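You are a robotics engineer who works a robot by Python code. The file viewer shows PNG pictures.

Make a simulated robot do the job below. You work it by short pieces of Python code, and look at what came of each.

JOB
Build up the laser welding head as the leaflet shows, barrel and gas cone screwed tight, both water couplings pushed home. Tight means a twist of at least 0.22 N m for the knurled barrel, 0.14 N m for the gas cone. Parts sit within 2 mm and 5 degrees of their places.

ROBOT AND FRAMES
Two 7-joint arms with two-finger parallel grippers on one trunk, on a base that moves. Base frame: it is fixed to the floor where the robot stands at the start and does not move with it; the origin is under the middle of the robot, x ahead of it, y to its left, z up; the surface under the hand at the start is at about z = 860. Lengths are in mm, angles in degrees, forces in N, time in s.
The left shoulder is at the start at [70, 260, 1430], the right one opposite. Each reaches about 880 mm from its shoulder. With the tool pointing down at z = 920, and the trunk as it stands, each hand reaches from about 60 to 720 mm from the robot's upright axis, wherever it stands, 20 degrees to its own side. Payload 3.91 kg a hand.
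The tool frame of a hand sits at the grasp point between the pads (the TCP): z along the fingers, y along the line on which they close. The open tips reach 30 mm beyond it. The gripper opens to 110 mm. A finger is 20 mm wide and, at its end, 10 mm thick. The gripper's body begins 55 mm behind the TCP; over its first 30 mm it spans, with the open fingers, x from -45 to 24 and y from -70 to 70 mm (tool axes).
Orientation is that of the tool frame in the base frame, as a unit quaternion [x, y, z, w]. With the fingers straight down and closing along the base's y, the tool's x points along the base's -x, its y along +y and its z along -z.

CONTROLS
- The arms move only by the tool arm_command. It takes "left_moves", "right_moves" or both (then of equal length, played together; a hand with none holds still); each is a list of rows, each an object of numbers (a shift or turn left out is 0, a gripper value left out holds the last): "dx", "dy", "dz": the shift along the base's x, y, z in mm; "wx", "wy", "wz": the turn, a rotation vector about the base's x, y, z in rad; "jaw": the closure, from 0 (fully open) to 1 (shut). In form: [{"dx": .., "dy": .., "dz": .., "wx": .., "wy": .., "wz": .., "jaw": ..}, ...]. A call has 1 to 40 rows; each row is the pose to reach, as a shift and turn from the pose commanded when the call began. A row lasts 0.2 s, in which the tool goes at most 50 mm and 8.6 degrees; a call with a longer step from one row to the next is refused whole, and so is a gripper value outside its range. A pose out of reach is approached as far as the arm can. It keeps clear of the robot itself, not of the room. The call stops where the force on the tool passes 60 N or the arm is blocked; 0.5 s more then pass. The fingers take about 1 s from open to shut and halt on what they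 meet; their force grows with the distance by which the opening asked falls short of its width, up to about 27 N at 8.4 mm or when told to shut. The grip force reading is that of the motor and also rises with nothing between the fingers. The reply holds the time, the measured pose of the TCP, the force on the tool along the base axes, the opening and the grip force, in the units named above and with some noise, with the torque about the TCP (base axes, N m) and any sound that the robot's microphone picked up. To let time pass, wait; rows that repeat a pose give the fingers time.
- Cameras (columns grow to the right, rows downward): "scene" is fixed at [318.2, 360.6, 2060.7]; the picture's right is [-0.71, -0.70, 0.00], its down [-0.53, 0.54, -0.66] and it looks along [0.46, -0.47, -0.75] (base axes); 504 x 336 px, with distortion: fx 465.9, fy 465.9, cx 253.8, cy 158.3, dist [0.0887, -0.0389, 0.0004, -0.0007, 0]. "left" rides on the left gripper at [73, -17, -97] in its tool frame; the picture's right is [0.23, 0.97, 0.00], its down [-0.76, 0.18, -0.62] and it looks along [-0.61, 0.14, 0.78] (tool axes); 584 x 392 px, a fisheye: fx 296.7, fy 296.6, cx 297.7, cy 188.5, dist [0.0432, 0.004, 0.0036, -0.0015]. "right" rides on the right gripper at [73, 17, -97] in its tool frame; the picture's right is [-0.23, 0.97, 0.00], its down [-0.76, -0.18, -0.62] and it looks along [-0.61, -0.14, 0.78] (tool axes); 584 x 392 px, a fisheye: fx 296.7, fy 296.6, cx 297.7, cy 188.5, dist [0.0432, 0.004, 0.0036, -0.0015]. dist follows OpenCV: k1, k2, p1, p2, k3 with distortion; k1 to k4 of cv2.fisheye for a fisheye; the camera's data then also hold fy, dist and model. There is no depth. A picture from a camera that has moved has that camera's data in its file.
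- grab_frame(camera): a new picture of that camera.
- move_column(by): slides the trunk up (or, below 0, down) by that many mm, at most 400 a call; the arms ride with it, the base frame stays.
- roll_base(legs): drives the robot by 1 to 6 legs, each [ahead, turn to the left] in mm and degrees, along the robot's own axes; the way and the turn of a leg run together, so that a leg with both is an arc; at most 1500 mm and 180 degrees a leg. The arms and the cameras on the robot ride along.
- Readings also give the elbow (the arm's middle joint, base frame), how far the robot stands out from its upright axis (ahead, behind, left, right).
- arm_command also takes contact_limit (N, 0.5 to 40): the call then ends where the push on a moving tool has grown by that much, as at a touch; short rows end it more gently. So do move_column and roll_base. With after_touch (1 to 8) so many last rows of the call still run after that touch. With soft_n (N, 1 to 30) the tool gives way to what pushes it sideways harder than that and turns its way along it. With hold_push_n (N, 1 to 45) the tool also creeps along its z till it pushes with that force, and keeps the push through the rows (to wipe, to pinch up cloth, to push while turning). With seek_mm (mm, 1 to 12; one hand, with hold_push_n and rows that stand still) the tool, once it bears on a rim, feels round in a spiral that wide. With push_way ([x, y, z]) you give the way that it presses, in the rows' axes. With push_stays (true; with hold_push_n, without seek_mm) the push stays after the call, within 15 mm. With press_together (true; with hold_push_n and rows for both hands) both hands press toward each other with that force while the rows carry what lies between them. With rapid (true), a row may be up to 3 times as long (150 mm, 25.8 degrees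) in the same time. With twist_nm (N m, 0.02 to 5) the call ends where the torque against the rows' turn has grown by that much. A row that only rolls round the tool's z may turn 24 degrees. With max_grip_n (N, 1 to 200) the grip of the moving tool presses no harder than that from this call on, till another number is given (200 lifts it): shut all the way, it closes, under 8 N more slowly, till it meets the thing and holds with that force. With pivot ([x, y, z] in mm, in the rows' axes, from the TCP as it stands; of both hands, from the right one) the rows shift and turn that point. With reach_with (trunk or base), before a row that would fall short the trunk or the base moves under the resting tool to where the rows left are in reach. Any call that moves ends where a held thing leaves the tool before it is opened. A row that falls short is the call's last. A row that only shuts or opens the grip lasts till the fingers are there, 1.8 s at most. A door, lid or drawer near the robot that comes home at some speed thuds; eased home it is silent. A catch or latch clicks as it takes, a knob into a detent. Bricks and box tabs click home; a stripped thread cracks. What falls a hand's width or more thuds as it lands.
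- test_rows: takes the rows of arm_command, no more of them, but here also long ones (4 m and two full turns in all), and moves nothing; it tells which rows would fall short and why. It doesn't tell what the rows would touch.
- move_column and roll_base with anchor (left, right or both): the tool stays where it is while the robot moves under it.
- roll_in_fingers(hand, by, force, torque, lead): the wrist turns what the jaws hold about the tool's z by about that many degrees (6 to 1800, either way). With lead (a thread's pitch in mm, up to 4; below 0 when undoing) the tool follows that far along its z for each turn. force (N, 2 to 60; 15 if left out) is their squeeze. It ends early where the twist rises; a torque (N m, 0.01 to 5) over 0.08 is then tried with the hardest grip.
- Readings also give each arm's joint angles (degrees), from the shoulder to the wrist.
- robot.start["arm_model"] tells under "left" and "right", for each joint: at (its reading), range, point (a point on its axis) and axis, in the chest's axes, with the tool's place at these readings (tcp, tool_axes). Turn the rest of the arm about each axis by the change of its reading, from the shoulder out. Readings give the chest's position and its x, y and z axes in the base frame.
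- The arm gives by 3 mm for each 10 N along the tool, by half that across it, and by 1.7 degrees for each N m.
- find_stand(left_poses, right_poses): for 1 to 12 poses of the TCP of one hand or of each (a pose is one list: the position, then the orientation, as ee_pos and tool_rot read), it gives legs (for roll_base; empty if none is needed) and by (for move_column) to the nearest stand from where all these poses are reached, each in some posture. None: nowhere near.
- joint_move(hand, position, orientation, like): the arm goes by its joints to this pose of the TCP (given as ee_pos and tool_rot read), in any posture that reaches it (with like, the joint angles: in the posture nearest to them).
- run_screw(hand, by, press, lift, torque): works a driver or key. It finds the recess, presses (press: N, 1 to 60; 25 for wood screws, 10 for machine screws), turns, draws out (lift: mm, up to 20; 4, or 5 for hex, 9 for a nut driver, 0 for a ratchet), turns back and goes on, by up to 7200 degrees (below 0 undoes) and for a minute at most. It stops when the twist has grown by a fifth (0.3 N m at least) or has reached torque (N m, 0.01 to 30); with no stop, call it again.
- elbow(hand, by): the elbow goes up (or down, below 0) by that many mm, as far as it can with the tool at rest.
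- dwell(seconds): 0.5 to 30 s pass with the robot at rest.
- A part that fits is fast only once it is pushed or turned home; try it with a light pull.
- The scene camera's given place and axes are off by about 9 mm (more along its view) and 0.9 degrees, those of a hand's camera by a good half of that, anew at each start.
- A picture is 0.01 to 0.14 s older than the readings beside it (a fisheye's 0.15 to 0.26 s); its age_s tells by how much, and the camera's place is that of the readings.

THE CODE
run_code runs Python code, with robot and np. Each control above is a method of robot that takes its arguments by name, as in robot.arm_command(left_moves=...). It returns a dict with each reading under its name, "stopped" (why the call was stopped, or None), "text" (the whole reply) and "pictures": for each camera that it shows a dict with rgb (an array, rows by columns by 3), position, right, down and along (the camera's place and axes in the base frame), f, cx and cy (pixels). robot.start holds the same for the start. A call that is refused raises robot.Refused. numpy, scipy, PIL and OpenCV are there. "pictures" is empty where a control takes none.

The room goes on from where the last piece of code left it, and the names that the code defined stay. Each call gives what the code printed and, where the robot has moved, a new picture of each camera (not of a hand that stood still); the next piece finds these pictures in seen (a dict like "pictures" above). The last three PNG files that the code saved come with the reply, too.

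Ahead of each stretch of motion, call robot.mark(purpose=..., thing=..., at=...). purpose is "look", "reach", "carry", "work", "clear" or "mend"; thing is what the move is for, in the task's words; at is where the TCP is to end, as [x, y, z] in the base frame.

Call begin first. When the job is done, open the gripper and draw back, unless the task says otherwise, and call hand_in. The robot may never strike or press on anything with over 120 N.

Request:
begin()

```text
The code runs in /workdir/runs/start0.
time: 0.0
left_ee_pos: [645.4, 66.0, 1126.3]
left_tool_rot: [-0.001, 1.0, 0.0, 0.0]
left_contact_force: [0.1, -0.3, 0.0]
left_torque: [-0.04, 0.01, 0.02]
left_finger_gap: 110.2
left_finger_force: 0.1
left_joint angles: [49.1, -14.8, -10.1, 63.9, -4.4, -114.7, 21.7]
left_elbow: [366.5, 155.6, 1214.2]
right_ee_pos: [498.9, -379.3, 1164.8]
right_tool_rot: [0.001, 1.0, 0.001, 0.0]
right_contact_force: [0.5, -0.2, 0.5]
right_torque: [-0.01, -0.02, 0.01]
right_finger_gap: 110.3
right_finger_force: 0.0
right_joint angles: [97.1, 51.6, -100.9, 103.6, -83.6, 3.1, 141.8]
right_elbow: [329.0, -537.6, 1455.0]
trunk travel left (down, up): [-940.0, 0.0]
robot x, y, heading: [-0.0, -0.4, -0.3]
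stands out: [695.0, 284.0, 329.0, 613.0]
chest position: [-0.0, 0.4, 1430.0]
chest axes: [[1.0, 0.0, -0.0002], [0.0, 1.0, 0.0002], [0.0002, -0.0002, 1.0]]
at 0 s; pictures: scene, right, left
```

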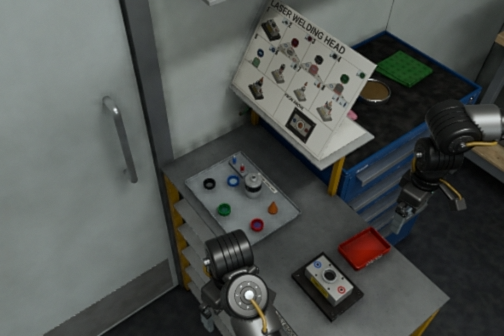

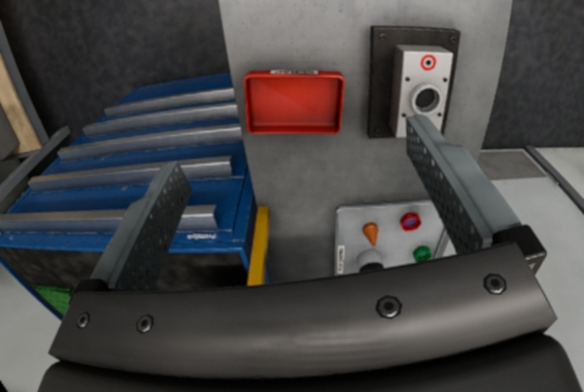

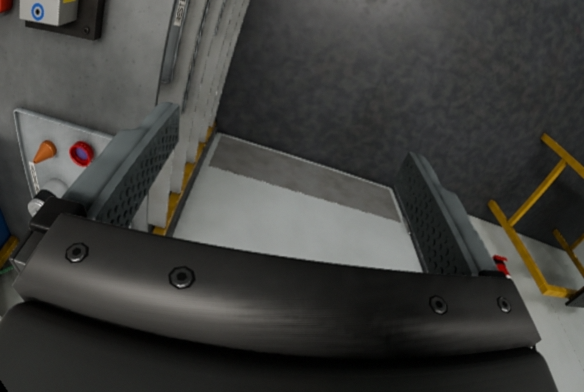

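```python
from PIL import Image
import cv2, json
print(robot.start.keys())
for k,v in robot.start['pictures'].items():
    print(k,{a:(b if a!='rgb' else b.shape) for a,b in v.items()})
print(robot.start['arm_model'])
def save(img,name,box=None,s=3):
    im=Image.fromarray(img)
    if box: im=im.crop(box)
    im=im.resize((int(im.width*s),int(im.height*s)),Image.LANCZOS); im.save(name)
P=robot.start['pictures']
save(P['scene']['rgb'],'a.png',(220,0,390,180),6)
save(P['scene']['rgb'],'b.png',(170,130,410,336),5)
save(P['right']['rgb'],'c.png',(220,0,520,300),4)
```

```text
dict_keys(['stopped', 'text', 'time', 'left_ee_pos', 'left_tool_rot', 'left_contact_force', 'left_torque', 'left_finger_gap', 'left_finger_force', 'left_joint angles', 'left_elbow', 'right_ee_pos', 'right_tool_rot', 'right_contact_force', 'right_torque', 'right_finger_gap', 'right_finger_force', 'right_joint angles', 'right_elbow', 'trunk travel left (down, up)', 'robot x, y, heading', 'stands out', 'chest position', 'chest axes', 'pictures', 'arm_model'])
scene {'position': array([ 318.2,  360.6, 2060.7]), 'right': array([-0.7127, -0.7015,  0.    ]), 'down': array([-0.5266,  0.535 , -0.6606]), 'along': array([ 0.4634, -0.4708, -0.7507]), 'f': 465.9, 'cx': 253.8, 'cy': 158.3, 'fy': 465.9, 'dist': array([ 0.0887, -0.0389,  0.0004, -0.0007,  0.    ]), 'model': 'radial', 'age_s': 0.039, 'rgb': (336, 504, 3)}
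right {'position': array([ 425.9, -360.3, 1262.8]), 'right': array([0.227 , 0.9739, 0.0033]), 'down': array([ 0.7621, -0.1797,  0.6221]), 'along': array([ 0.6064, -0.1387, -0.7829]), 'f': 296.7, 'cx': 297.7, 'cy': 188.5, 'fy': 296.6, 'dist': array([ 0.0432,  0.004 ,  0.0036, -0.0015]), 'model': 'fisheye', 'age_s': 0.167, 'rgb': (392, 584, 3)}
left {'position': array([ 571.8,   49.2, 1223.3]), 'right': array([-2.264e-01,  9.740e-01, -1.000e-04]), 'down': array([0.7619, 0.1773, 0.623 ]), 'along': array([ 0.6068,  0.141 , -0.7822]), 'f': 296.7, 'cx': 297.7, 'cy': 188.5, 'fy': 296.6, 'dist': array([ 0.0432,  0.004 ,  0.0036, -0.0015]), 'model': 'fisheye', 'age_s': 0.22, 'rgb': (392, 584, 3)}
{'left': {'at': [49.13, -14.78, -10.06, 63.95, -4.42, -114.74, 21.74], 'range': [[-66.0, 170.0], [-23.0, 147.0], [-147.0, 147.0], [2.0, 144.0], [-84.0, 84.0], [-115.0, 115.0], [-172.0, 172.0]], 'point': [[69.7, 188.1, 0.0], [69.7, 260.4, 0.0], [152.7, 231.5, -71.8], [365.4, 158.6, -215.3], [579.2, 92.6, -146.6], [644.6, 66.5, -114.1], [644.6, 66.5, -169.1]], 'axis': [[0.0, -1.0, 0.0002], [0.6542, 0.0002, 0.7563], [-0.7313, 0.2552, 0.6325], [-0.3043, -0.952, 0.0324], [-0.3889, 0.1551, 0.9081], [-0.3704, -0.9289, 0.0001], [-0.0002, 0.0002, 1.0]], 'slides': [False, False, False, False, False, False, False], 'tcp': [644.7, 66.5, -304.1], 'tool_axes': [[-1.0, 0.0, -0.0002], [0.0, 1.0, -0.0002], [0.0002, -0.0002, -1.0]]}, 'right': {'at': [97.12, 51.62, -100.94, 103.62, -83.65, 3.05, 141.77], 'range': [[-66.0, 170.0], [-23.0, 147.0], [-147.0, 147.0], [2.0, 144.0], [-84.0, 84.0], [-115.0, 115.0], [-172.0, 172.0]], 'point': [[69.7, -187.5, 0.1], [69.7, -259.9, 0.1], [139.6, -348.9, 8.9], [327.2, -537.6, 26.5], [495.5, -376.5, 3.0], [498.8, -378.9, -74.4], [498.9, -378.8, -129.4]], 'axis': [[0.0,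 -1.0, 0.0002], [0.1242, -0.0002, -0.9923], [0.616, -0.7839, 0.0772], [0.0257, 0.118, 0.9927], [0.7841, -0.6184, 0.0532], [0.6192, 0.7852, 0.0021], [0.0013, 0.0017, -1.0]], 'slides': [False, False, False, False, False, False, False], 'tcp': [499.1, -378.6, -264.4], 'tool_axes': [[-1.0, 0.0005, -0.0013], [0.0005, 1.0, 0.0017], [0.0013, 0.0017, -1.0]]}}
at 0 s; pictures: a.png, b.png, c.png
```

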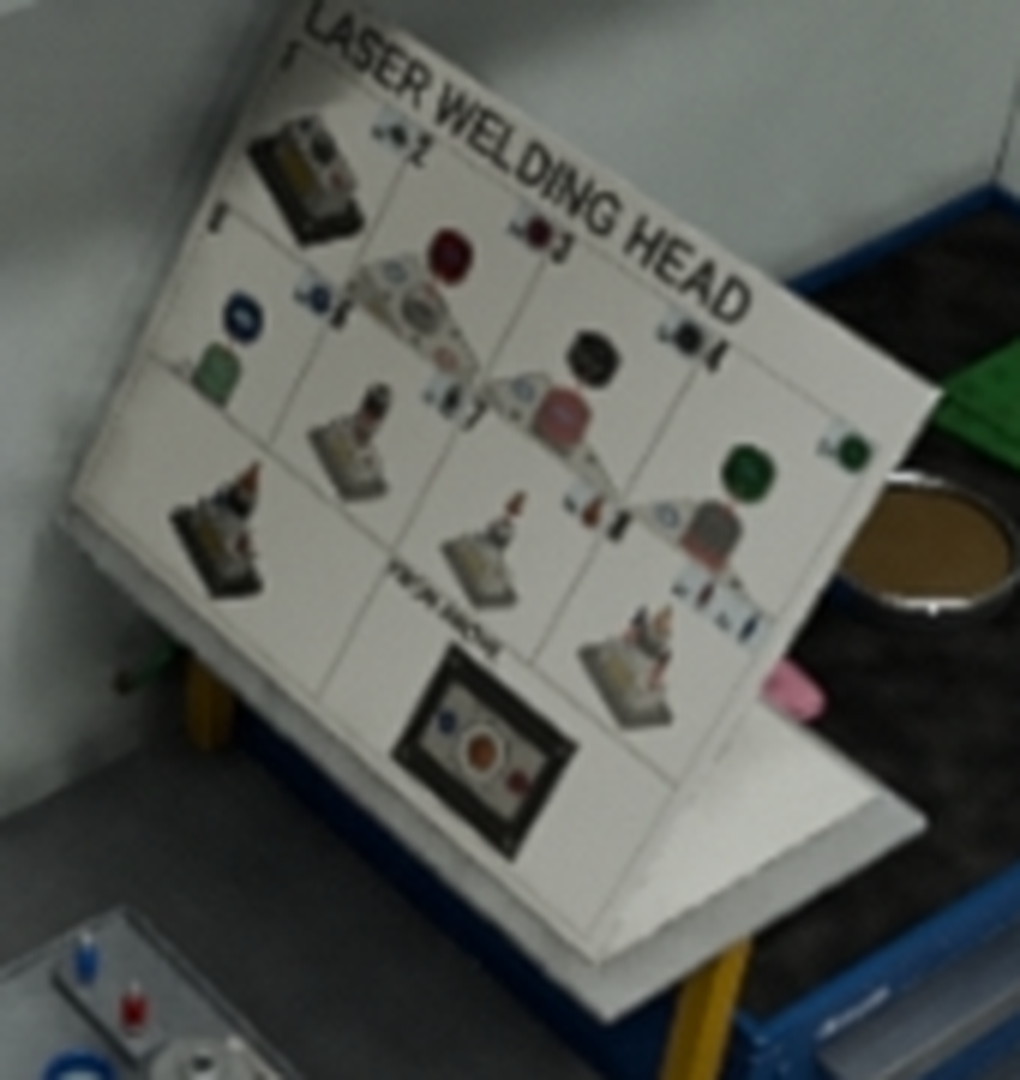

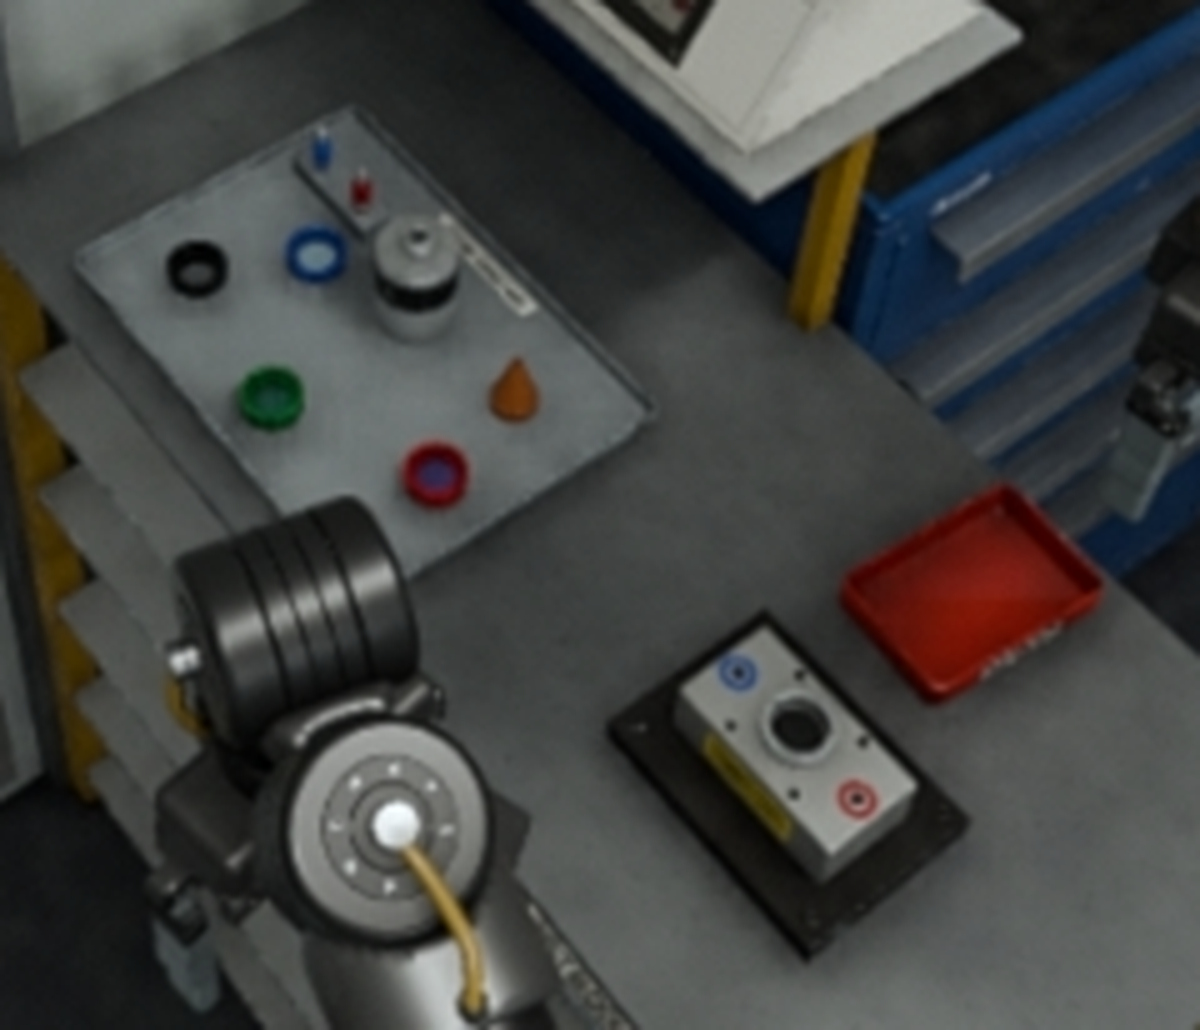

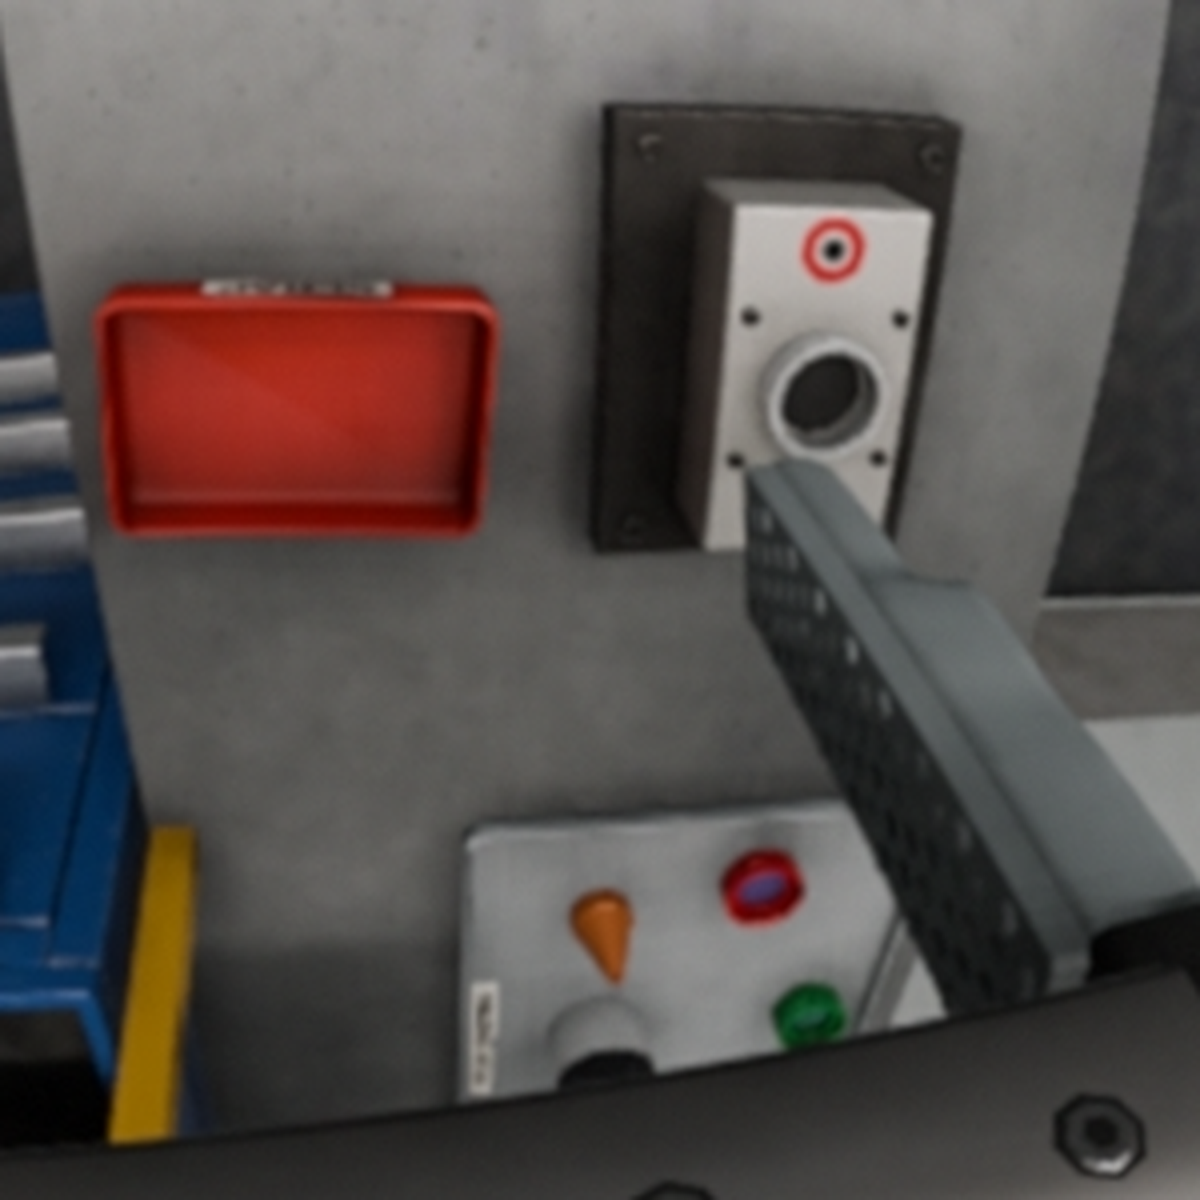

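```python
from scipy.spatial.transform import Rotation as Rot
from scipy.optimize import least_squares
np.set_printoptions(precision=2,suppress=True,linewidth=160)
def Kof(c): return np.array([[c['f'],0,c['cx']],[0,c['fy'],c['cy']],[0,0,1.]])
def Rof(c): return np.array([c['right'],c['down'],c['along']]).T
def ray(c,uv):
    p=np.array(uv,float).reshape(-1,1,2)
    if c['model']=='fisheye': n=cv2.fisheye.undistortPoints(p,Kof(c),np.array(c['dist'],float))
    else: n=cv2.undistortPoints(p,Kof(c),np.array(c['dist'],float))
    n=n.reshape(-1,2); d=np.c_[n,np.ones(len(n))]@Rof(c).T
    d/=np.linalg.norm(d,axis=1)[:,None]
    return d[0] if np.ndim(uv)==1 else d
def proj(c,X):
    X=np.array(X,float); one=X.ndim==1
    q=(X.reshape(-1,3)-c['position'])@Rof(c)
    if c['model']=='fisheye':
        r=np.hypot(q[:,0],q[:,1]); th=np.arctan2(r,q[:,2]); k=c['dist']
        td=th*(1+k[0]*th**2+k[1]*th**4+k[2]*th**6+k[3]*th**8)
        s=td/np.maximum(r,1e-9)
        uv=np.c_[c['f']*q[:,0]*s+c['cx'],c['fy']*q[:,1]*s+c['cy']]
    else:
        uv=cv2.projectPoints(q.reshape(-1,1,3),np.zeros(3),np.zeros(3),Kof(c),np.array(c['dist'],float))[0].reshape(-1,2)
    return uv[0] if one else uv
def onz(c,uv,z):
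    d=ray(c,uv); p=c['position']
    if d.ndim==1: return p+d*(z-p[2])/d[2]
    return p+d*((z-p[2])/d[:,2])[:,None]
def tri(obs):
    A=np.zeros((3,3));b=np.zeros(3)
    for c,uv in obs:
        d=ray(c,uv);M=np.eye(3)-np.outer(d,d);A+=M;b+=M@c['position']
    X=np.linalg.solve(A,b)
    return X,[float(np.linalg.norm(np.cross(X-c['position'],ray(c,uv)))) for c,uv in obs]
S0,R0,L0=P['scene'],P['right'],P['left']
def sb(x,y): return (170+x/5-.5,130+y/5-.5)
def rc(x,y): return (220+x/4-.5,y/4-.5)
print('red port',tri([(S0,sb(857,799)),(R0,rc(833,250))]))
print('bore',tri([(S0,sb(797,723)),(R0,rc(825,393))]))
print('red ring',tri([(S0,sb(436,472)),(R0,rc(763,888)),(L0,(82,153))]))
print('cone tip',tri([(S0,sb(517,357)),(R0,rc(617,985)),(L0,(33,162))]))
print('green',tri([(S0,sb(271,394)),(R0,rc(810,1018))]))
print('blue port',tri([(S0,sb(738,673)),(L0,(38,11))]))
for n,p in dict(black=(197,265),blue=(316,253),barrel=(416,315),cb=(321,165),cr=(361,203),t1=(78,262),t2=(352,107),t3=(655,410),e1=(0,190),e2=(1200,660)).items(): print(n,onz(S0,sb(*p),870))
for p in [(162,166),(247,123),(449,298),(420,330)]: print(onz(S0,p,860))
for z in [950,1000,1050,1100,1150,1200]:
    print(z,[onz(S0,p,z) for p in [(232,82),(319,160),(377,66),(271,-2),(321,170),(374,137)]])
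print('post',onz(S0,sb(810,325),860),onz(R0,rc(170,830),860))
# average frames
acc=np.mean([robot.grab_frame(camera='scene')['pictures']['scene']['rgb'].astype(float) for i in range(12)],0)
Sav=acc
save(np.clip(acc*1.3,0,255).astype(np.uint8),'a.png',(220,0,390,180),6)
save(L0['rgb'],'b.png',(0,0,292,260),4)
```

```text
red port (array([ 551.01, -209.44,  881.21]), [0.23597236560280527, 0.23597236560268897])
bore (array([ 599.22, -217.4 ,  889.92]), [0.12579109254122028, 0.12579109254115542])
red ring (array([ 860.03, -228.61,  867.11]), [21.970008704042197, 6.022777047628692, 18.010020427785907])
cone tip (array([ 864.66, -307.08,  906.39]), [24.229738564828256, 8.961704325059753, 17.400069378459158])
green (array([ 994.68, -190.29,  847.94]), [8.696315619251058, 8.696315619251022])
blue port (array([ 607.91, -159.61, 1007.77]), [0.7649568106228039, 0.7649568106228223])
black [1083.73 -209.03  870.  ]
blue [1035.78 -270.14  870.  ]
barrel [ 953.57 -279.92  870.  ]
cb [1088.33 -325.07  870.  ]
cr [1045.21 -320.59  870.  ]
t1 [1140.71 -156.61  870.  ]
t2 [1111.28 -376.74  870.  ]
t3 [ 796.92 -331.38  870.  ]
e1 [1224.95 -159.78  870.  ]
e2 [ 468.47 -418.06  870.  ]
[1255.71 -150.7   860.  ]
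[1198.46 -498.08  860.  ]
[ 338.12 -404.24  860.  ]
[ 346.96 -274.14  860.  ]
950 [array([1325.07, -547.42,  950.  ]), array([ 851.93, -475.46,  950.  ]), array([ 997.86, -998.72,  950.  ]), array([ 1621.73, -1074.17,   950.  ]), array([ 821.35, -447.77,  950.  ]), array([ 787.43, -680.02,  950.  ])]
1000 [array([1279.75, -506.54, 1000.  ]), array([ 827.9 , -437.83, 1000.  ]), array([ 967.26, -937.53, 1000.  ]), array([ 1563.05, -1009.58,  1000.  ]), array([ 798.7 , -411.38, 1000.  ]), array([ 766.31, -633.18, 1000.  ])]
1050 [array([1234.42, -465.67, 1050.  ]), array([ 803.87, -400.19, 1050.  ]), array([ 936.67, -876.33, 1050.  ]), array([1504.37, -944.99, 1050.  ]), array([ 776.05, -374.99, 1050.  ]), array([ 745.19, -586.33, 1050.  ])]
1100 [array([1189.09, -424.79, 1100.  ]), array([ 779.85, -362.55, 1100.  ]), array([ 906.07, -815.14, 1100.  ]), array([1445.69, -880.4 , 1100.  ]), array([ 753.4, -338.6, 1100. ]), array([ 724.06, -539.49, 1100.  ])]
1150 [array([1143.77, -383.91, 1150.  ]), array([ 755.82, -324.92, 1150.  ]), array([ 875.47, -753.95, 1150.  ]), array([1387.01, -815.81, 1150.  ]), array([ 730.75, -302.21, 1150.  ]), array([ 702.94, -492.64, 1150.  ])]
1200 [array([1098.44, -343.04, 1200.  ]), array([ 731.79, -287.28, 1200.  ]), array([ 844.88, -692.76, 1200.  ]), array([1328.33, -751.22, 1200.  ]), array([ 708.1 , -265.82, 1200.  ]), array([ 681.82, -445.8 , 1200.  ])]
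post [ 773.48 -457.02  860.  ] [ 765.08 -505.22  860.  ]
at 0 s; pictures: a.png, b.png
```

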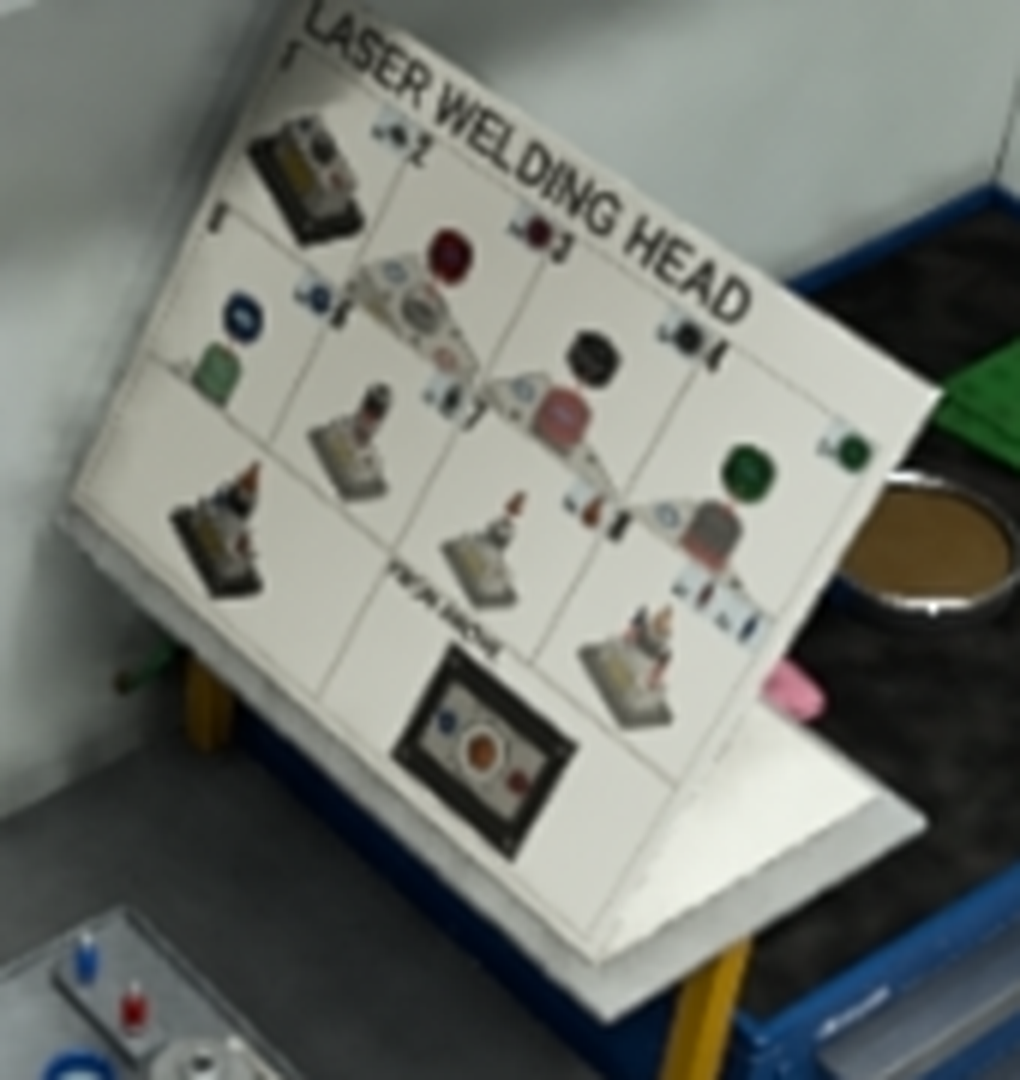

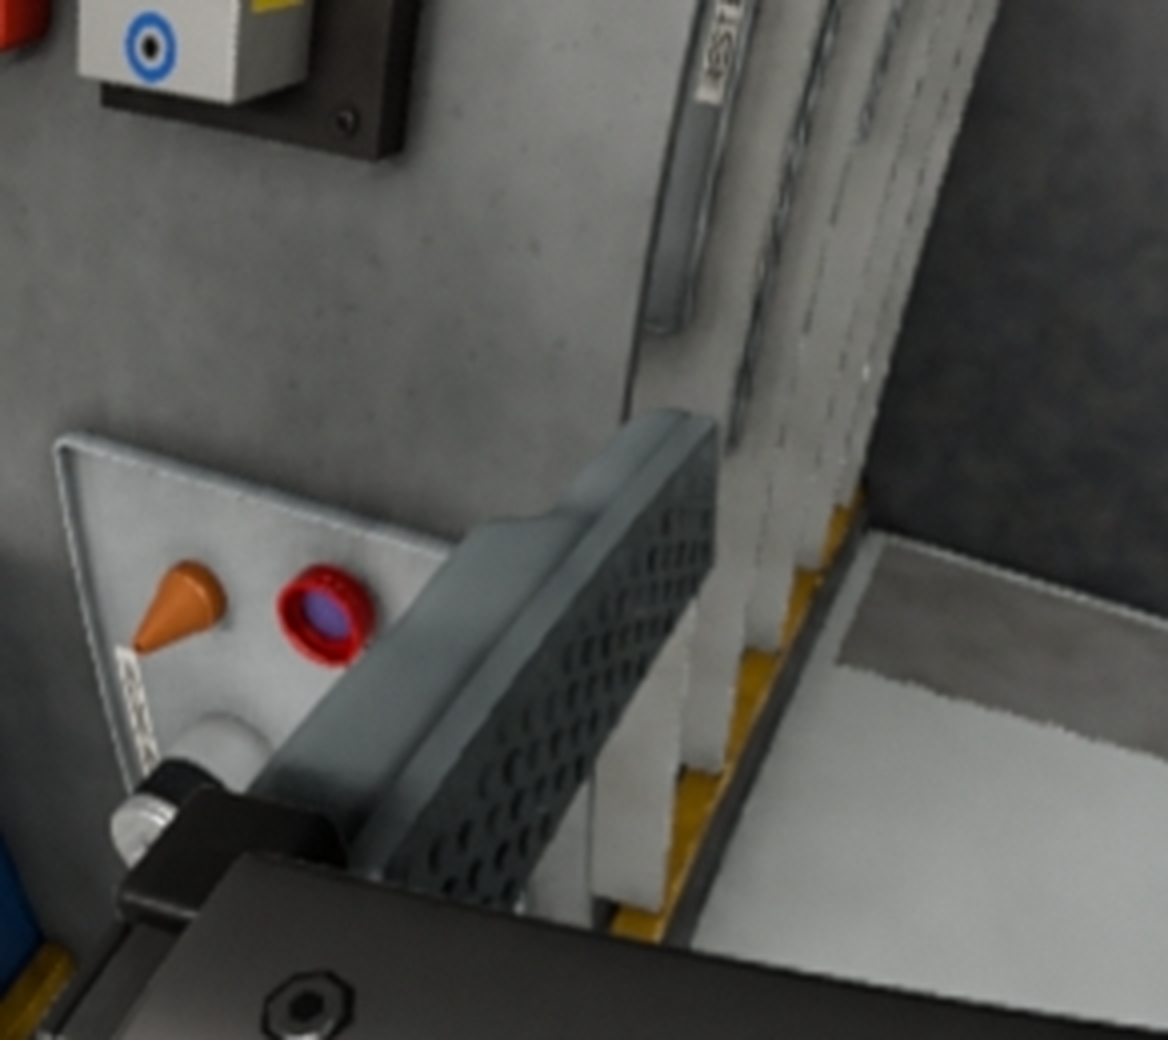

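```python
def lc(x,y): return (x/4-.5,y/4-.5)
print('red ring',tri([(R0,rc(763,888)),(L0,lc(326,614))]))
print('cone tip',tri([(R0,rc(617,985)),(L0,lc(135,652))]))
print('tray corner',tri([(R0,rc(470,830)),(L0,lc(60,438))]))
print('plate corner',tri([(R0,rc(593,548)),(S0,sb(765,610))]))
print('floor L',[onz(L0,p,0) for p in [(217,133),(393,187),(545,135),(490,205),(545,295),(584,310),(500,260),(584,180)]])
print('floor S',[onz(S0,p,0) for p in [(178,283),(60,336),(195,290)]])
print('bench edge L',[onz(L0,lc(*p),860) for p in [(697,0),(625,415)]])
print('bench edge R',[onz(R0,p,860) for p in [(512,0),(481,150),(220,0),(255,205)]])
print('R body',[onz(R0,rc(*p),910) for p in [(833,250),(825,393),(735,207),(932,213),(705,548)]])
print('L body',[onz(L0,lc(*p),910) for p in [(150,47),(80,76),(233,100)]])
print('R plate',[onz(R0,rc(*p),870) for p in [(606,106),(960,126),(593,548)]])
print('L plate',[onz(L0,lc(*p),870) for p in [(102,100),(378,158)]])
save(L0['rgb'],'a.png',None,2.5); save(R0['rgb'],'b.png',None,2.5); save(np.clip(Sav*1.4,0,255).astype(np.uint8),'c.png',None,3)
```

```text
red ring (array([ 845.53, -238.33,  882.32]), [1.2552723921736122, 1.2552723921734439])
cone tip (array([ 854.38, -316.68,  916.83]), [0.9332801546376336, 0.9332801546377442])
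tray corner (array([ 782.98, -371.01,  876.62]), [1.1320231586534566, 1.1320231586530727])
plate corner (array([ 677.63, -295.81,  826.09]), [4.086528197684559, 4.086528197684487])
floor L [array([1280.87, -176.95,    0.  ]), array([1393.88,  769.66,    0.  ]), array([ 825.38, 1547.53,    0.  ]), array([1375.05, 1486.81,    0.  ]), array([2378.21, 3309.18,    0.  ]), array([2830.12, 5023.3 ,    0.  ]), array([1868.99, 2022.99,    0.  ]), array([ 988.98, 2218.41,    0.  ])]
floor S [array([1294.26, -119.52,    0.  ]), array([1469.2 ,  387.76,    0.  ]), array([1209.88, -152.67,    0.  ])]
bench edge L [array([610.85, -90.77, 860.  ]), array([ 751.77, -109.5 ,  860.  ])]
bench edge R [array([476.24, -60.08, 860.  ]), array([727.61, -97.54, 860.  ]), array([ 417.86, -458.24,  860.  ]), array([ 757.49, -516.3 ,  860.  ])]
R body [array([ 541.35, -220.81,  910.  ]), array([ 589.75, -225.09,  910.  ]), array([ 523.42, -251.88,  910.  ]), array([ 533.14, -186.27,  910.  ]), array([ 640.75, -269.82,  910.  ])]
L body [array([ 623.5 , -255.47,  910.  ]), array([ 631.93, -288.08,  910.  ]), array([ 639.84, -222.56,  910.  ])]
R plate [array([ 494.2 , -279.11,  870.  ]), array([ 515.17, -154.94,  870.  ]), array([ 656.28, -303.41,  870.  ])]
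L plate [array([ 648.47, -320.81,  870.  ]), array([ 666.34, -196.9 ,  870.  ])]
at 0 s; pictures: a.png, b.png, c.png
```

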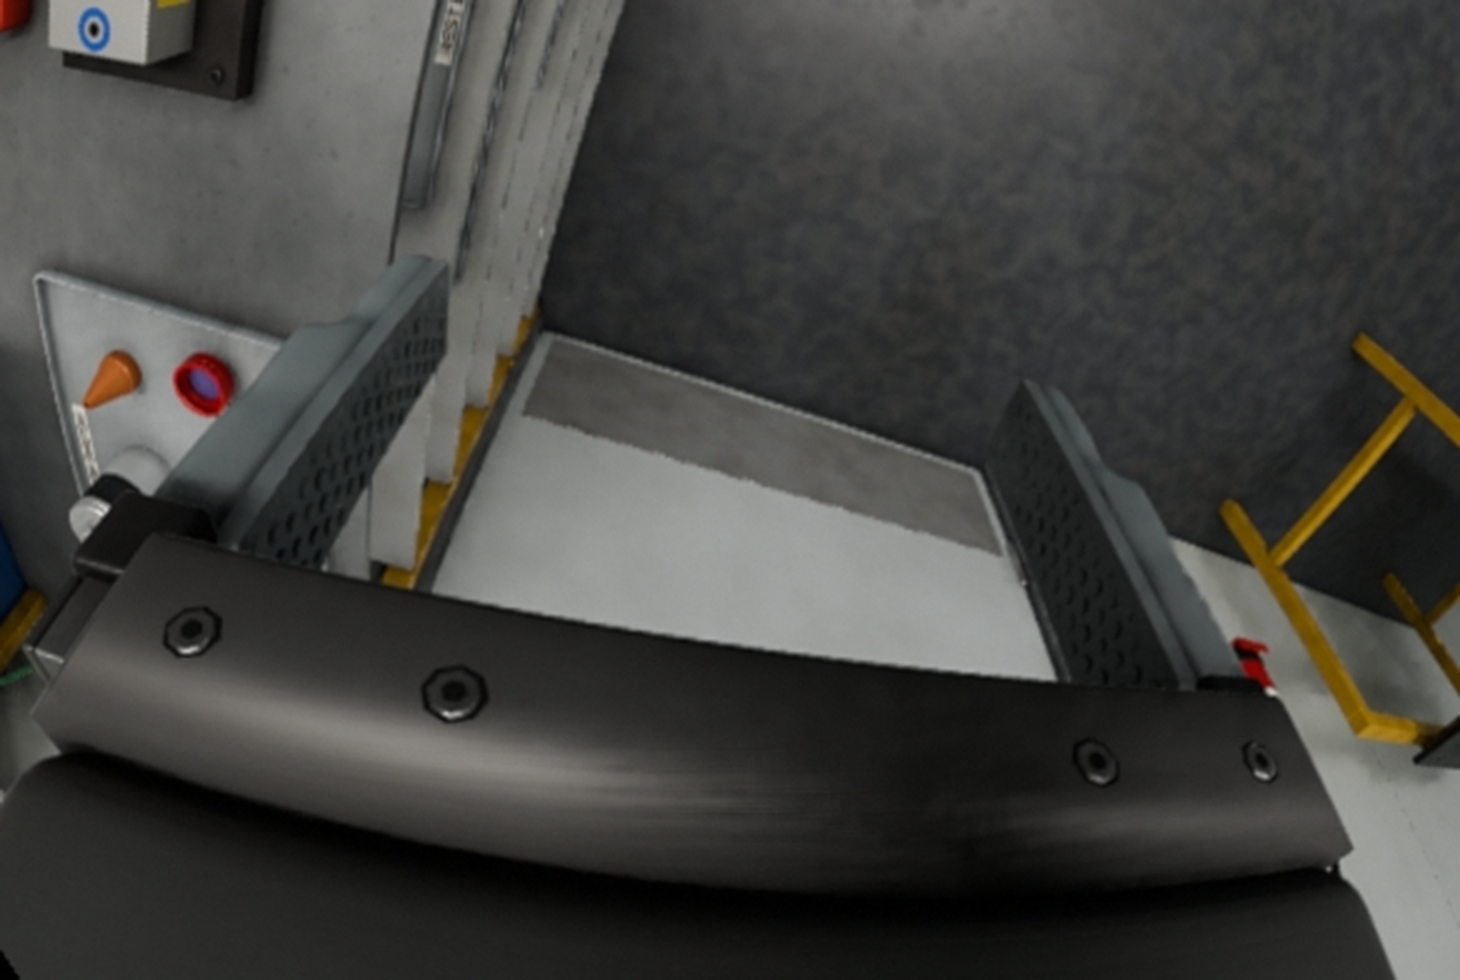

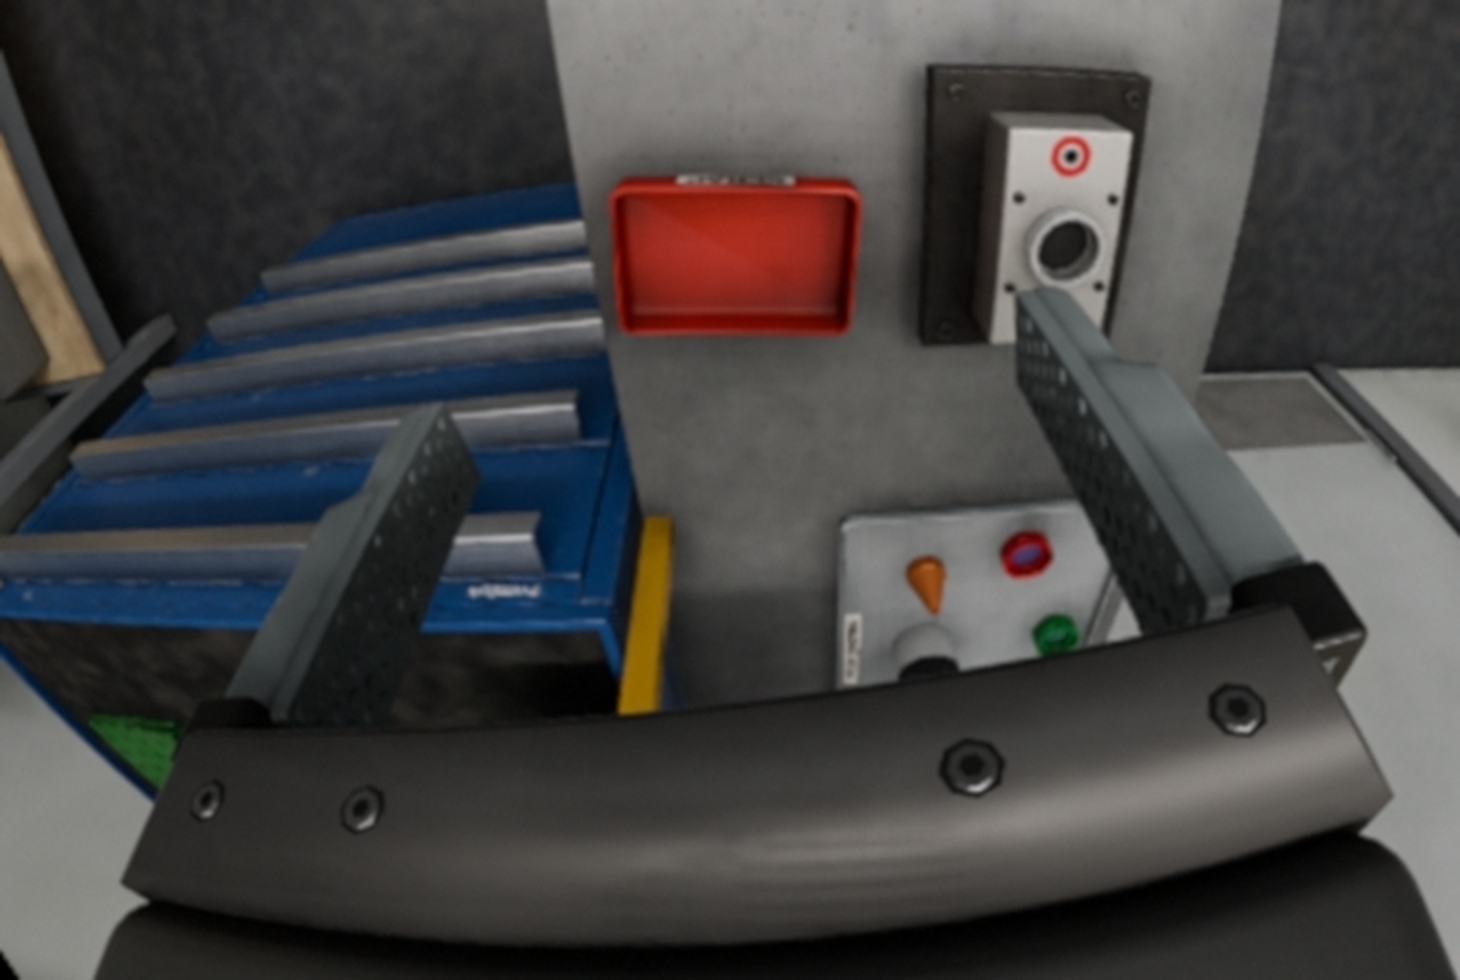

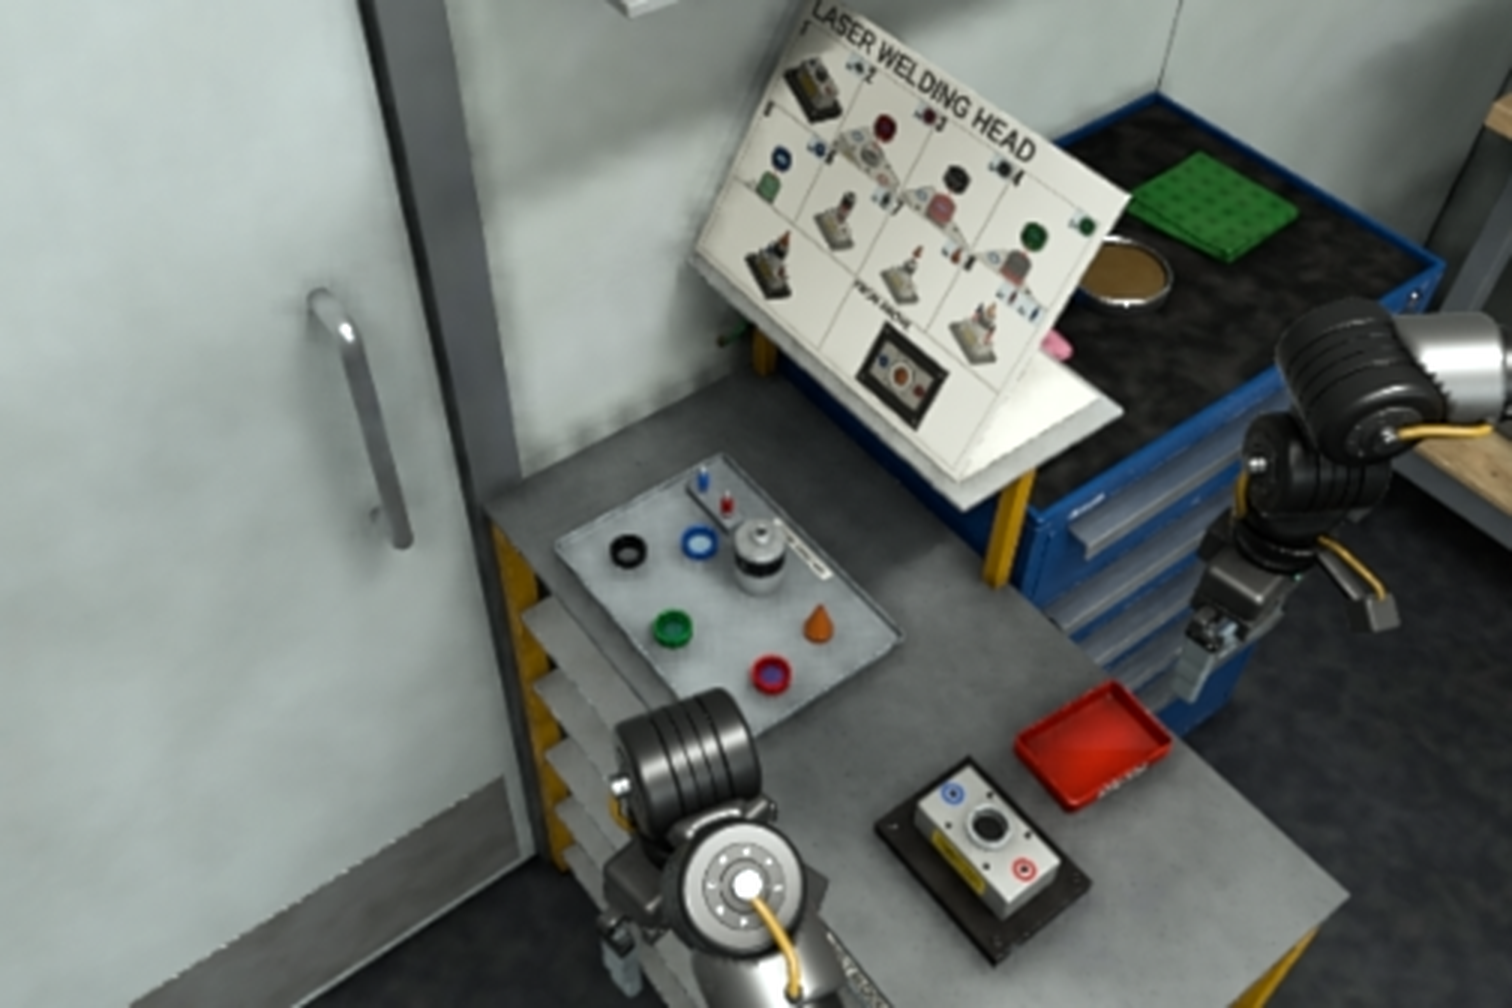

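```python
AM=robot.start['arm_model']
def fk(hand,q):
    m=AM[hand];R=np.eye(3);t=np.zeros(3);pts=[]
    for a,p,q0,qi in zip(m['axis'],m['point'],m['at'],q):
        a=np.array(a)/np.linalg.norm(a);p=np.array(p)
        pts.append(R@p+t)
        Ri=Rot.from_rotvec(a*np.radians(qi-q0)).as_matrix()
        t=R@(p-Ri@p)+t;R=R@Ri
    return R@np.array(m['tcp'])+t,R@np.array(m['tool_axes']).T,np.array(pts)
print(fk('left',AM['left']['at'])[:2])
def Rdown(yaw,pitch=0,roll=0):
    # yaw: direction (deg) in which the camera side looks (tool -x); pitch: fingers raised toward that direction
    return (Rot.from_euler('z',yaw,degrees=True)*Rot.from_euler('y',-pitch,degrees=True)*Rot.from_euler('x',roll,degrees=True)*Rot.from_quat([0,1,0,0])).as_matrix()
def ik(hand,p,R,stand,zc,q0,w=0.02):
    Rb=Rot.from_euler('z',stand[2],degrees=True).as_matrix();o=np.array([stand[0],stand[1],zc])
    pl=Rb.T@(np.array(p)-o);Rl=Rb.T@R
    lo,hi=np.array(AM[hand]['range']).T
    def f(q):
        t,Rr,_=fk(hand,q)
        return np.r_[t-pl,200*Rot.from_matrix(Rr@Rl.T).as_rotvec(),w*(q-q0)]
    s=least_squares(f,np.clip(q0,lo+1.1,hi-1.1),bounds=(lo+1,hi-1))
    pts=fk(hand,s.x)[2]@Rb.T+o
    return s.x,np.linalg.norm(s.fun[:6]),pts
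T=dict(red=(845,-238,900),green=(965,-215,900),black=(1070,-235,900),cb=(1070,-370,920),body=(590,-230,950),bodyhi=(590,-230,1080),rport=(541,-222,960))
qm=np.array([52,40,0,75,0,0,0.])
for stand in [(560,275,-103),(600,270,-98)]:
  for zc in [1430,1300]:
    print(stand,zc)
    for n,p in T.items():
        q,e,pts=ik('left',p,Rdown(-85),stand,zc,np.array([50,10,-30,65,0,-90,0.]))
        print('  ',n,q.round(0),round(e,1),pts[3].round(0))
poses=[list(p)+list(Rot.from_matrix(Rdown(-90)).as_quat()) for p in T.values()]
print(robot.find_stand(left_poses=poses))
```

```text
(array([ 644.7,   66.5, -304.1]), array([[-1.,  0.,  0.],
       [ 0.,  1., -0.],
       [-0., -0., -1.]]))
(560, 275, -103) 1430
   red [   7.    4.   15.   94.   13. -102.  -10.] 0.0 [ 818.   69. 1059.]
   green [   7.    6.   35.   92.    7. -101.  -24.] 0.0 [ 840.   68. 1061.]
   black [ 14.  15.  47.  77.  -2. -97. -29.] 0.0 [ 890.   19. 1085.]
   cb [ 35.  28.  32.  40.  -9. -83. -14.] 0.0 [ 936.  -98. 1176.]
   body [  16.   -0.  -25.   93.   21. -109.   22.] 0.0 [ 754.   21. 1075.]
   bodyhi [  15.   -4.  -15.  111.    0. -114.   34.] 54.8 [ 733.   30. 1075.]
   rport [  19.   -3.  -31.   90.   22. -109.   27.] 0.0 [ 729.   11. 1083.]
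(560, 275, -103) 1300
   red [   8.    3.   20.  113.    0. -114.   -2.] 34.4 [809.  61. 931.]
   green [   8.    6.   37.  111.    0. -114.  -20.] 32.9 [840.  58. 934.]
   black [  15.   17.   46.   95.    0. -114.  -30.] 17.3 [899.   6. 963.]
   cb [  35.   27.   31.   65.    3. -108.  -25.] 0.0 [ 929. -100. 1045.]
   body [  15.   -4.  -15.  111.    0. -114.   34.] 54.8 [733.  30. 945.]
   bodyhi [  19.   -5.  -15.  124.    0. -114.   34.] 122.7 [722.  11. 954.]
   rport [  18.   -7.  -21.  107.    0. -114.   40.] 55.9 [709.  20. 954.]
(600, 270, -98) 1430
   red [   9.    3.    2.   91.   13. -101.   -3.] 0.0 [ 856.   70. 1062.]
   green [   7.    5.   22.   92.    9. -101.  -17.] 0.0 [ 880.   82. 1061.]
   black [ 14.  11.  35.  80.   1. -98. -24.] 0.0 [ 919.   37. 1080.]
   cb [ 37.  20.  24.  44.  -7. -85. -11.] 0.0 [ 958.  -86. 1167.]
   body [  21.   -7.  -32.   83.   21. -106.   25.] 0.0 [ 767.   16. 1090.]
   bodyhi [  21.  -10.  -23.  101.    0. -114.   38.] 45.0 [ 751.   16. 1094.]
   rport [  24.  -11.  -36.   79.   22. -105.   29.] 0.0 [ 738.    9. 1102.]
(600, 270, -98) 1300
   red [  11.    1.    7.  111.    0. -114.    5.] 32.5 [847.  62. 935.]
   green [   9.    4.   25.  112.    0. -114.  -12.] 33.3 [877.  72. 933.]
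   black [  16.   12.   35.   98.    0. -114.  -24.] 21.0 [926.  24. 956.]
   cb [  38.   20.   22.   67.    4. -109.  -21.] 0.0 [ 955.  -90. 1039.]
   body [  21.  -10.  -23.  101.    0. -114.   38.] 45.0 [751.  16. 964.]
   bodyhi [  25.  -11.  -23.  113.    0. -114.   38.] 112.2 [739.  -2. 977.]
   rport [  24.  -14.  -28.   96.    0. -114.   43.] 43.4 [722.   6. 979.]
{'stopped': None, 'text': 'legs: [[0.0, 23.2], [571.2, 0.0], [0.0, -113.2]]\nby: -400.0', 'legs': [[0.0, 23.2], [571.2, 0.0], [0.0, -113.2]], 'by': -400.0, 'pictures': {}}
at 0 s; pictures: scene
```

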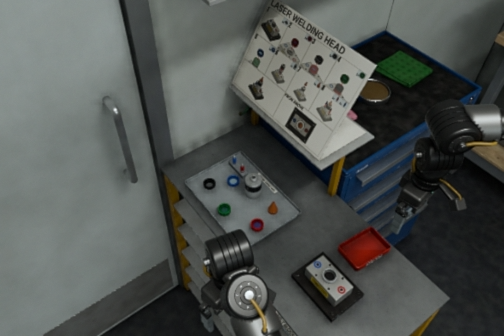

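```python
def ikm(hand,p,R,stand,zc,q0,ez=None):
    Rb=Rot.from_euler('z',stand[2],degrees=True).as_matrix();o=np.array([stand[0],stand[1],zc])
    pl=Rb.T@(np.array(p)-o);Rl=Rb.T@R
    lo,hi=np.array(AM[hand]['range']).T
    def f(q):
        t,Rr,pts=fk(hand,q)
        u=(2*q-lo-hi)/(hi-lo)
        return np.r_[t-pl,200*Rot.from_matrix(Rr@Rl.T).as_rotvec(),(1.0*u**3 if ez is None else 0.05*(pts[3,2]+zc-ez))]
    s=least_squares(f,np.clip(q0,lo+1.1,hi-1.1),bounds=(lo+1,hi-1))
    pts=fk(hand,s.x)[2]@Rb.T+o
    return s.x,np.linalg.norm(s.fun[:6]),pts
for stand in [(560,275,-103),(580,280,-90)]:
  for zc in [1430,1350]:
    print(stand,zc)
    for n,p in T.items():
        q,e,pts=ikm('left',p,Rdown(-90),stand,zc,np.array([50,50,-70,75,40,-70,0.]))
        print('  ',n,q.round(0),round(e,1),pts[3].round(0))
```

```text
(560, 275, -103) 1430
   red [   7.    6.   10.   93.   25. -102.  -22.] 0.0 [ 828.   66. 1061.]
   green [   6.    8.   29.   91.   22. -101.  -38.] 0.0 [ 851.   69. 1063.]
   black [ 43.  67. -79.  70. -54.  -5. 102.] 0.0 [1098.  -49. 1306.]
   cb [ 37.  33.  27.  33. -34. -78.   5.] 0.0 [ 964. -102. 1198.]
   body [  17.    0.  -26.   92.   24. -109.   15.] 0.0 [ 756.   19. 1076.]
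   bodyhi [  15.   -4.  -15.  111.   -0. -114.   29.] 54.8 [ 733.   30. 1075.]
   rport [  20.   -3.  -32.   90.   25. -109.   20.] 0.0 [ 731.    9. 1084.]
(560, 275, -103) 1350
   red [   9.    3.   20.  106.    0. -114.   -7.] 6.0 [809.  57. 982.]
   green [   9.    7.   37.  104.    0. -114.  -25.] 4.3 [841.  54. 985.]
   black [ 59.  75. -88.  83. -60.  -4. 109.] 0.0 [1121.  -39. 1284.]
   cb [ 37.  29.  41.  50. -46. -98.  10.] 0.0 [ 949. -103. 1109.]
   body [  15.   -4.  -15.  104.    0. -114.   29.] 27.1 [733.  31. 995.]
   bodyhi [  17.   -5.  -15.  119.    0. -114.   29.] 97.2 [728.  22. 999.]
   rport [  18.   -7.  -21.  101.   -0. -114.   35.] 28.3 [ 710.   22. 1003.]
(580, 280, -90) 1430
   red [ 18.   2.  -7.  80.  26. -98. -19.] 0.0 [ 847.   67. 1078.]
   green [ 16.   6.   8.  82.  25. -99. -34.] 0.0 [ 885.   80. 1076.]
   black [ 25.  15.  31.  63. -43. -92.   8.] 0.0 [ 951.   34. 1112.]
   cb [ 56.  18.  12.  10.   0. -67. -22.] 8.0 [ 964. -103. 1255.]
   body [  25.  -12.  -34.   74.   22. -102.   14.] 0.0 [ 745.   33. 1108.]
   bodyhi [  26.  -14.  -26.   91.   -0. -114.   30.] 33.4 [ 734.   24. 1117.]
   rport [  26.  -16.  -36.   71.   17. -102.   22.] 0.0 [ 718.   29. 1120.]
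(580, 280, -90) 1350
   red [  19.    4.   -8.   93.   18. -113.  -10.] 0.0 [ 865.   57. 1003.]
   green [  17.    8.    9.   95.   14. -113.  -24.] 0.0 [ 900.   74. 1001.]
   black [  24.   13.   21.   81.    8. -108.  -33.] 0.0 [ 936.   37. 1026.]
   cb [ 53.  22.  12.  30. -36. -85.  11.] 0.0 [ 987.  -87. 1165.]
   body [  26.  -14.  -26.   86.    0. -114.   30.] 4.7 [ 736.   26. 1035.]
   bodyhi [  28.  -15.  -26.   99.   -0. -114.   30.] 75.7 [ 729.   15. 1044.]
   rport [  28.  -18.  -30.   82.    0. -114.   35.] 2.5 [ 709.   21. 1049.]
at 0 s; pictures: none, as the robot has not moved
```

```python
def sweep(hand,p,R,stand,zc):
    out=[]
    for ez in [1100,1170,1240,1310,1380,1450]:
        best=None
        for q0 in ([50,50,-70,75,-50,-10,100.],[30,25,-40,80,-60,-80,40.],[50,50,-70,75,50,-90,-20.],[90,60,-100,100,-70,10,130.]):
            q,e,pts=ikm(hand,p,R,stand,zc,np.array(q0),ez)
            lo,hi=np.array(AM[hand]['range']).T
            mg=np.min(np.minimum(q-lo,hi-q))
            if e<1 and abs(pts[3,2]-ez)<20 and (best is None or mg>best[0]): best=(mg,q,pts[3])
        if best: out.append(best)
    return out
for stand,zc in [((560,275,-100),1430),((560,275,-100),1300)]:
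    print(stand,zc)
    for n in ['red','black','cb','body','bodyhi']:
        print(' ',n)
        for mg,q,e in sweep('left',T[n],Rdown(-95),stand,zc): print('     ',round(mg),q.round(0),e.round(0))
```

```text
(560, 275, -100) 1430
  red
      1 [  22.   -4.   48.   81.  -83. -109.   42.] [ 770.    6. 1085.]
      13 [ 46.  46. -71.  84. -71. -27. 123.] [1014.  -92. 1240.]
      32 [  68.   45. -111.   88.  -52.  -14.  136.] [1002. -140. 1310.]
      1 [  84.   35. -146.   90.  -30.   -5.  150.] [ 950. -184. 1369.]
  black
      20 [ 19.  17.  30.  69.  50. -95. -79.] [ 901.    0. 1100.]
      1 [ 18.  43.   6.  56. -83. -52.  62.] [1041.    3. 1179.]
      12 [ 26.  56. -34.  61. -72. -24.  80.] [1083.  -13. 1240.]
      31 [ 53.  63. -91.  68. -53.  -3.  99.] [1095.  -51. 1310.]
      1 [  80.   56. -146.   73.  -26.   10.  121.] [1067. -106. 1366.]
  cb
      34 [ 39.  25.  27.  36.   0. -81. -32.] [ 935. -100. 1188.]
      15 [ 52.  24.  35.  17.  39. -67. -71.] [ 923. -145. 1240.]
      1 [  70.   37. -146.   28.  -29.   41.  120.] [ 964. -158. 1301.]
  body
      2 [  20.  -18.   12.   83.  -65. -113.   62.] [ 669.   31. 1100.]
      1 [ 60.  15. -82.  79. -83. -28. 155.] [ 814. -172. 1248.]
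      8 [  73.   14. -107.   83.  -67.  -14.  164.] [ 802. -199. 1310.]
  bodyhi
(560, 275, -100) 1300
  red
      11 [  78.   53. -100.  105.  -73.  -12.  146.] [1039. -131. 1240.]
      15 [  96.   47. -132.  107.  -53.   -6.  152.] [1011. -157. 1310.]
  black
      12 [ 62.  73. -80.  85. -72.  -6. 105.] [1131.  -22. 1240.]
      6 [ 102.   69. -141.   89.  -51.    5.  115.] [1117.  -54. 1310.]
  cb
      11 [  47.   30.   41.   43.  -68. -104.   25.] [ 965. -119. 1100.]
      1 [ 55.  40.  13.  25. -83. -79.  47.] [1006. -128. 1160.]
      8 [ 78.  49. -93.  36. -76.   5.  83.] [1019. -147. 1240.]
      1 [  95.   47. -146.   54.  -46.   31.  113.] [1017. -153. 1300.]
  body
  bodyhi
at 0 s; pictures: none, as the robot has not moved
```

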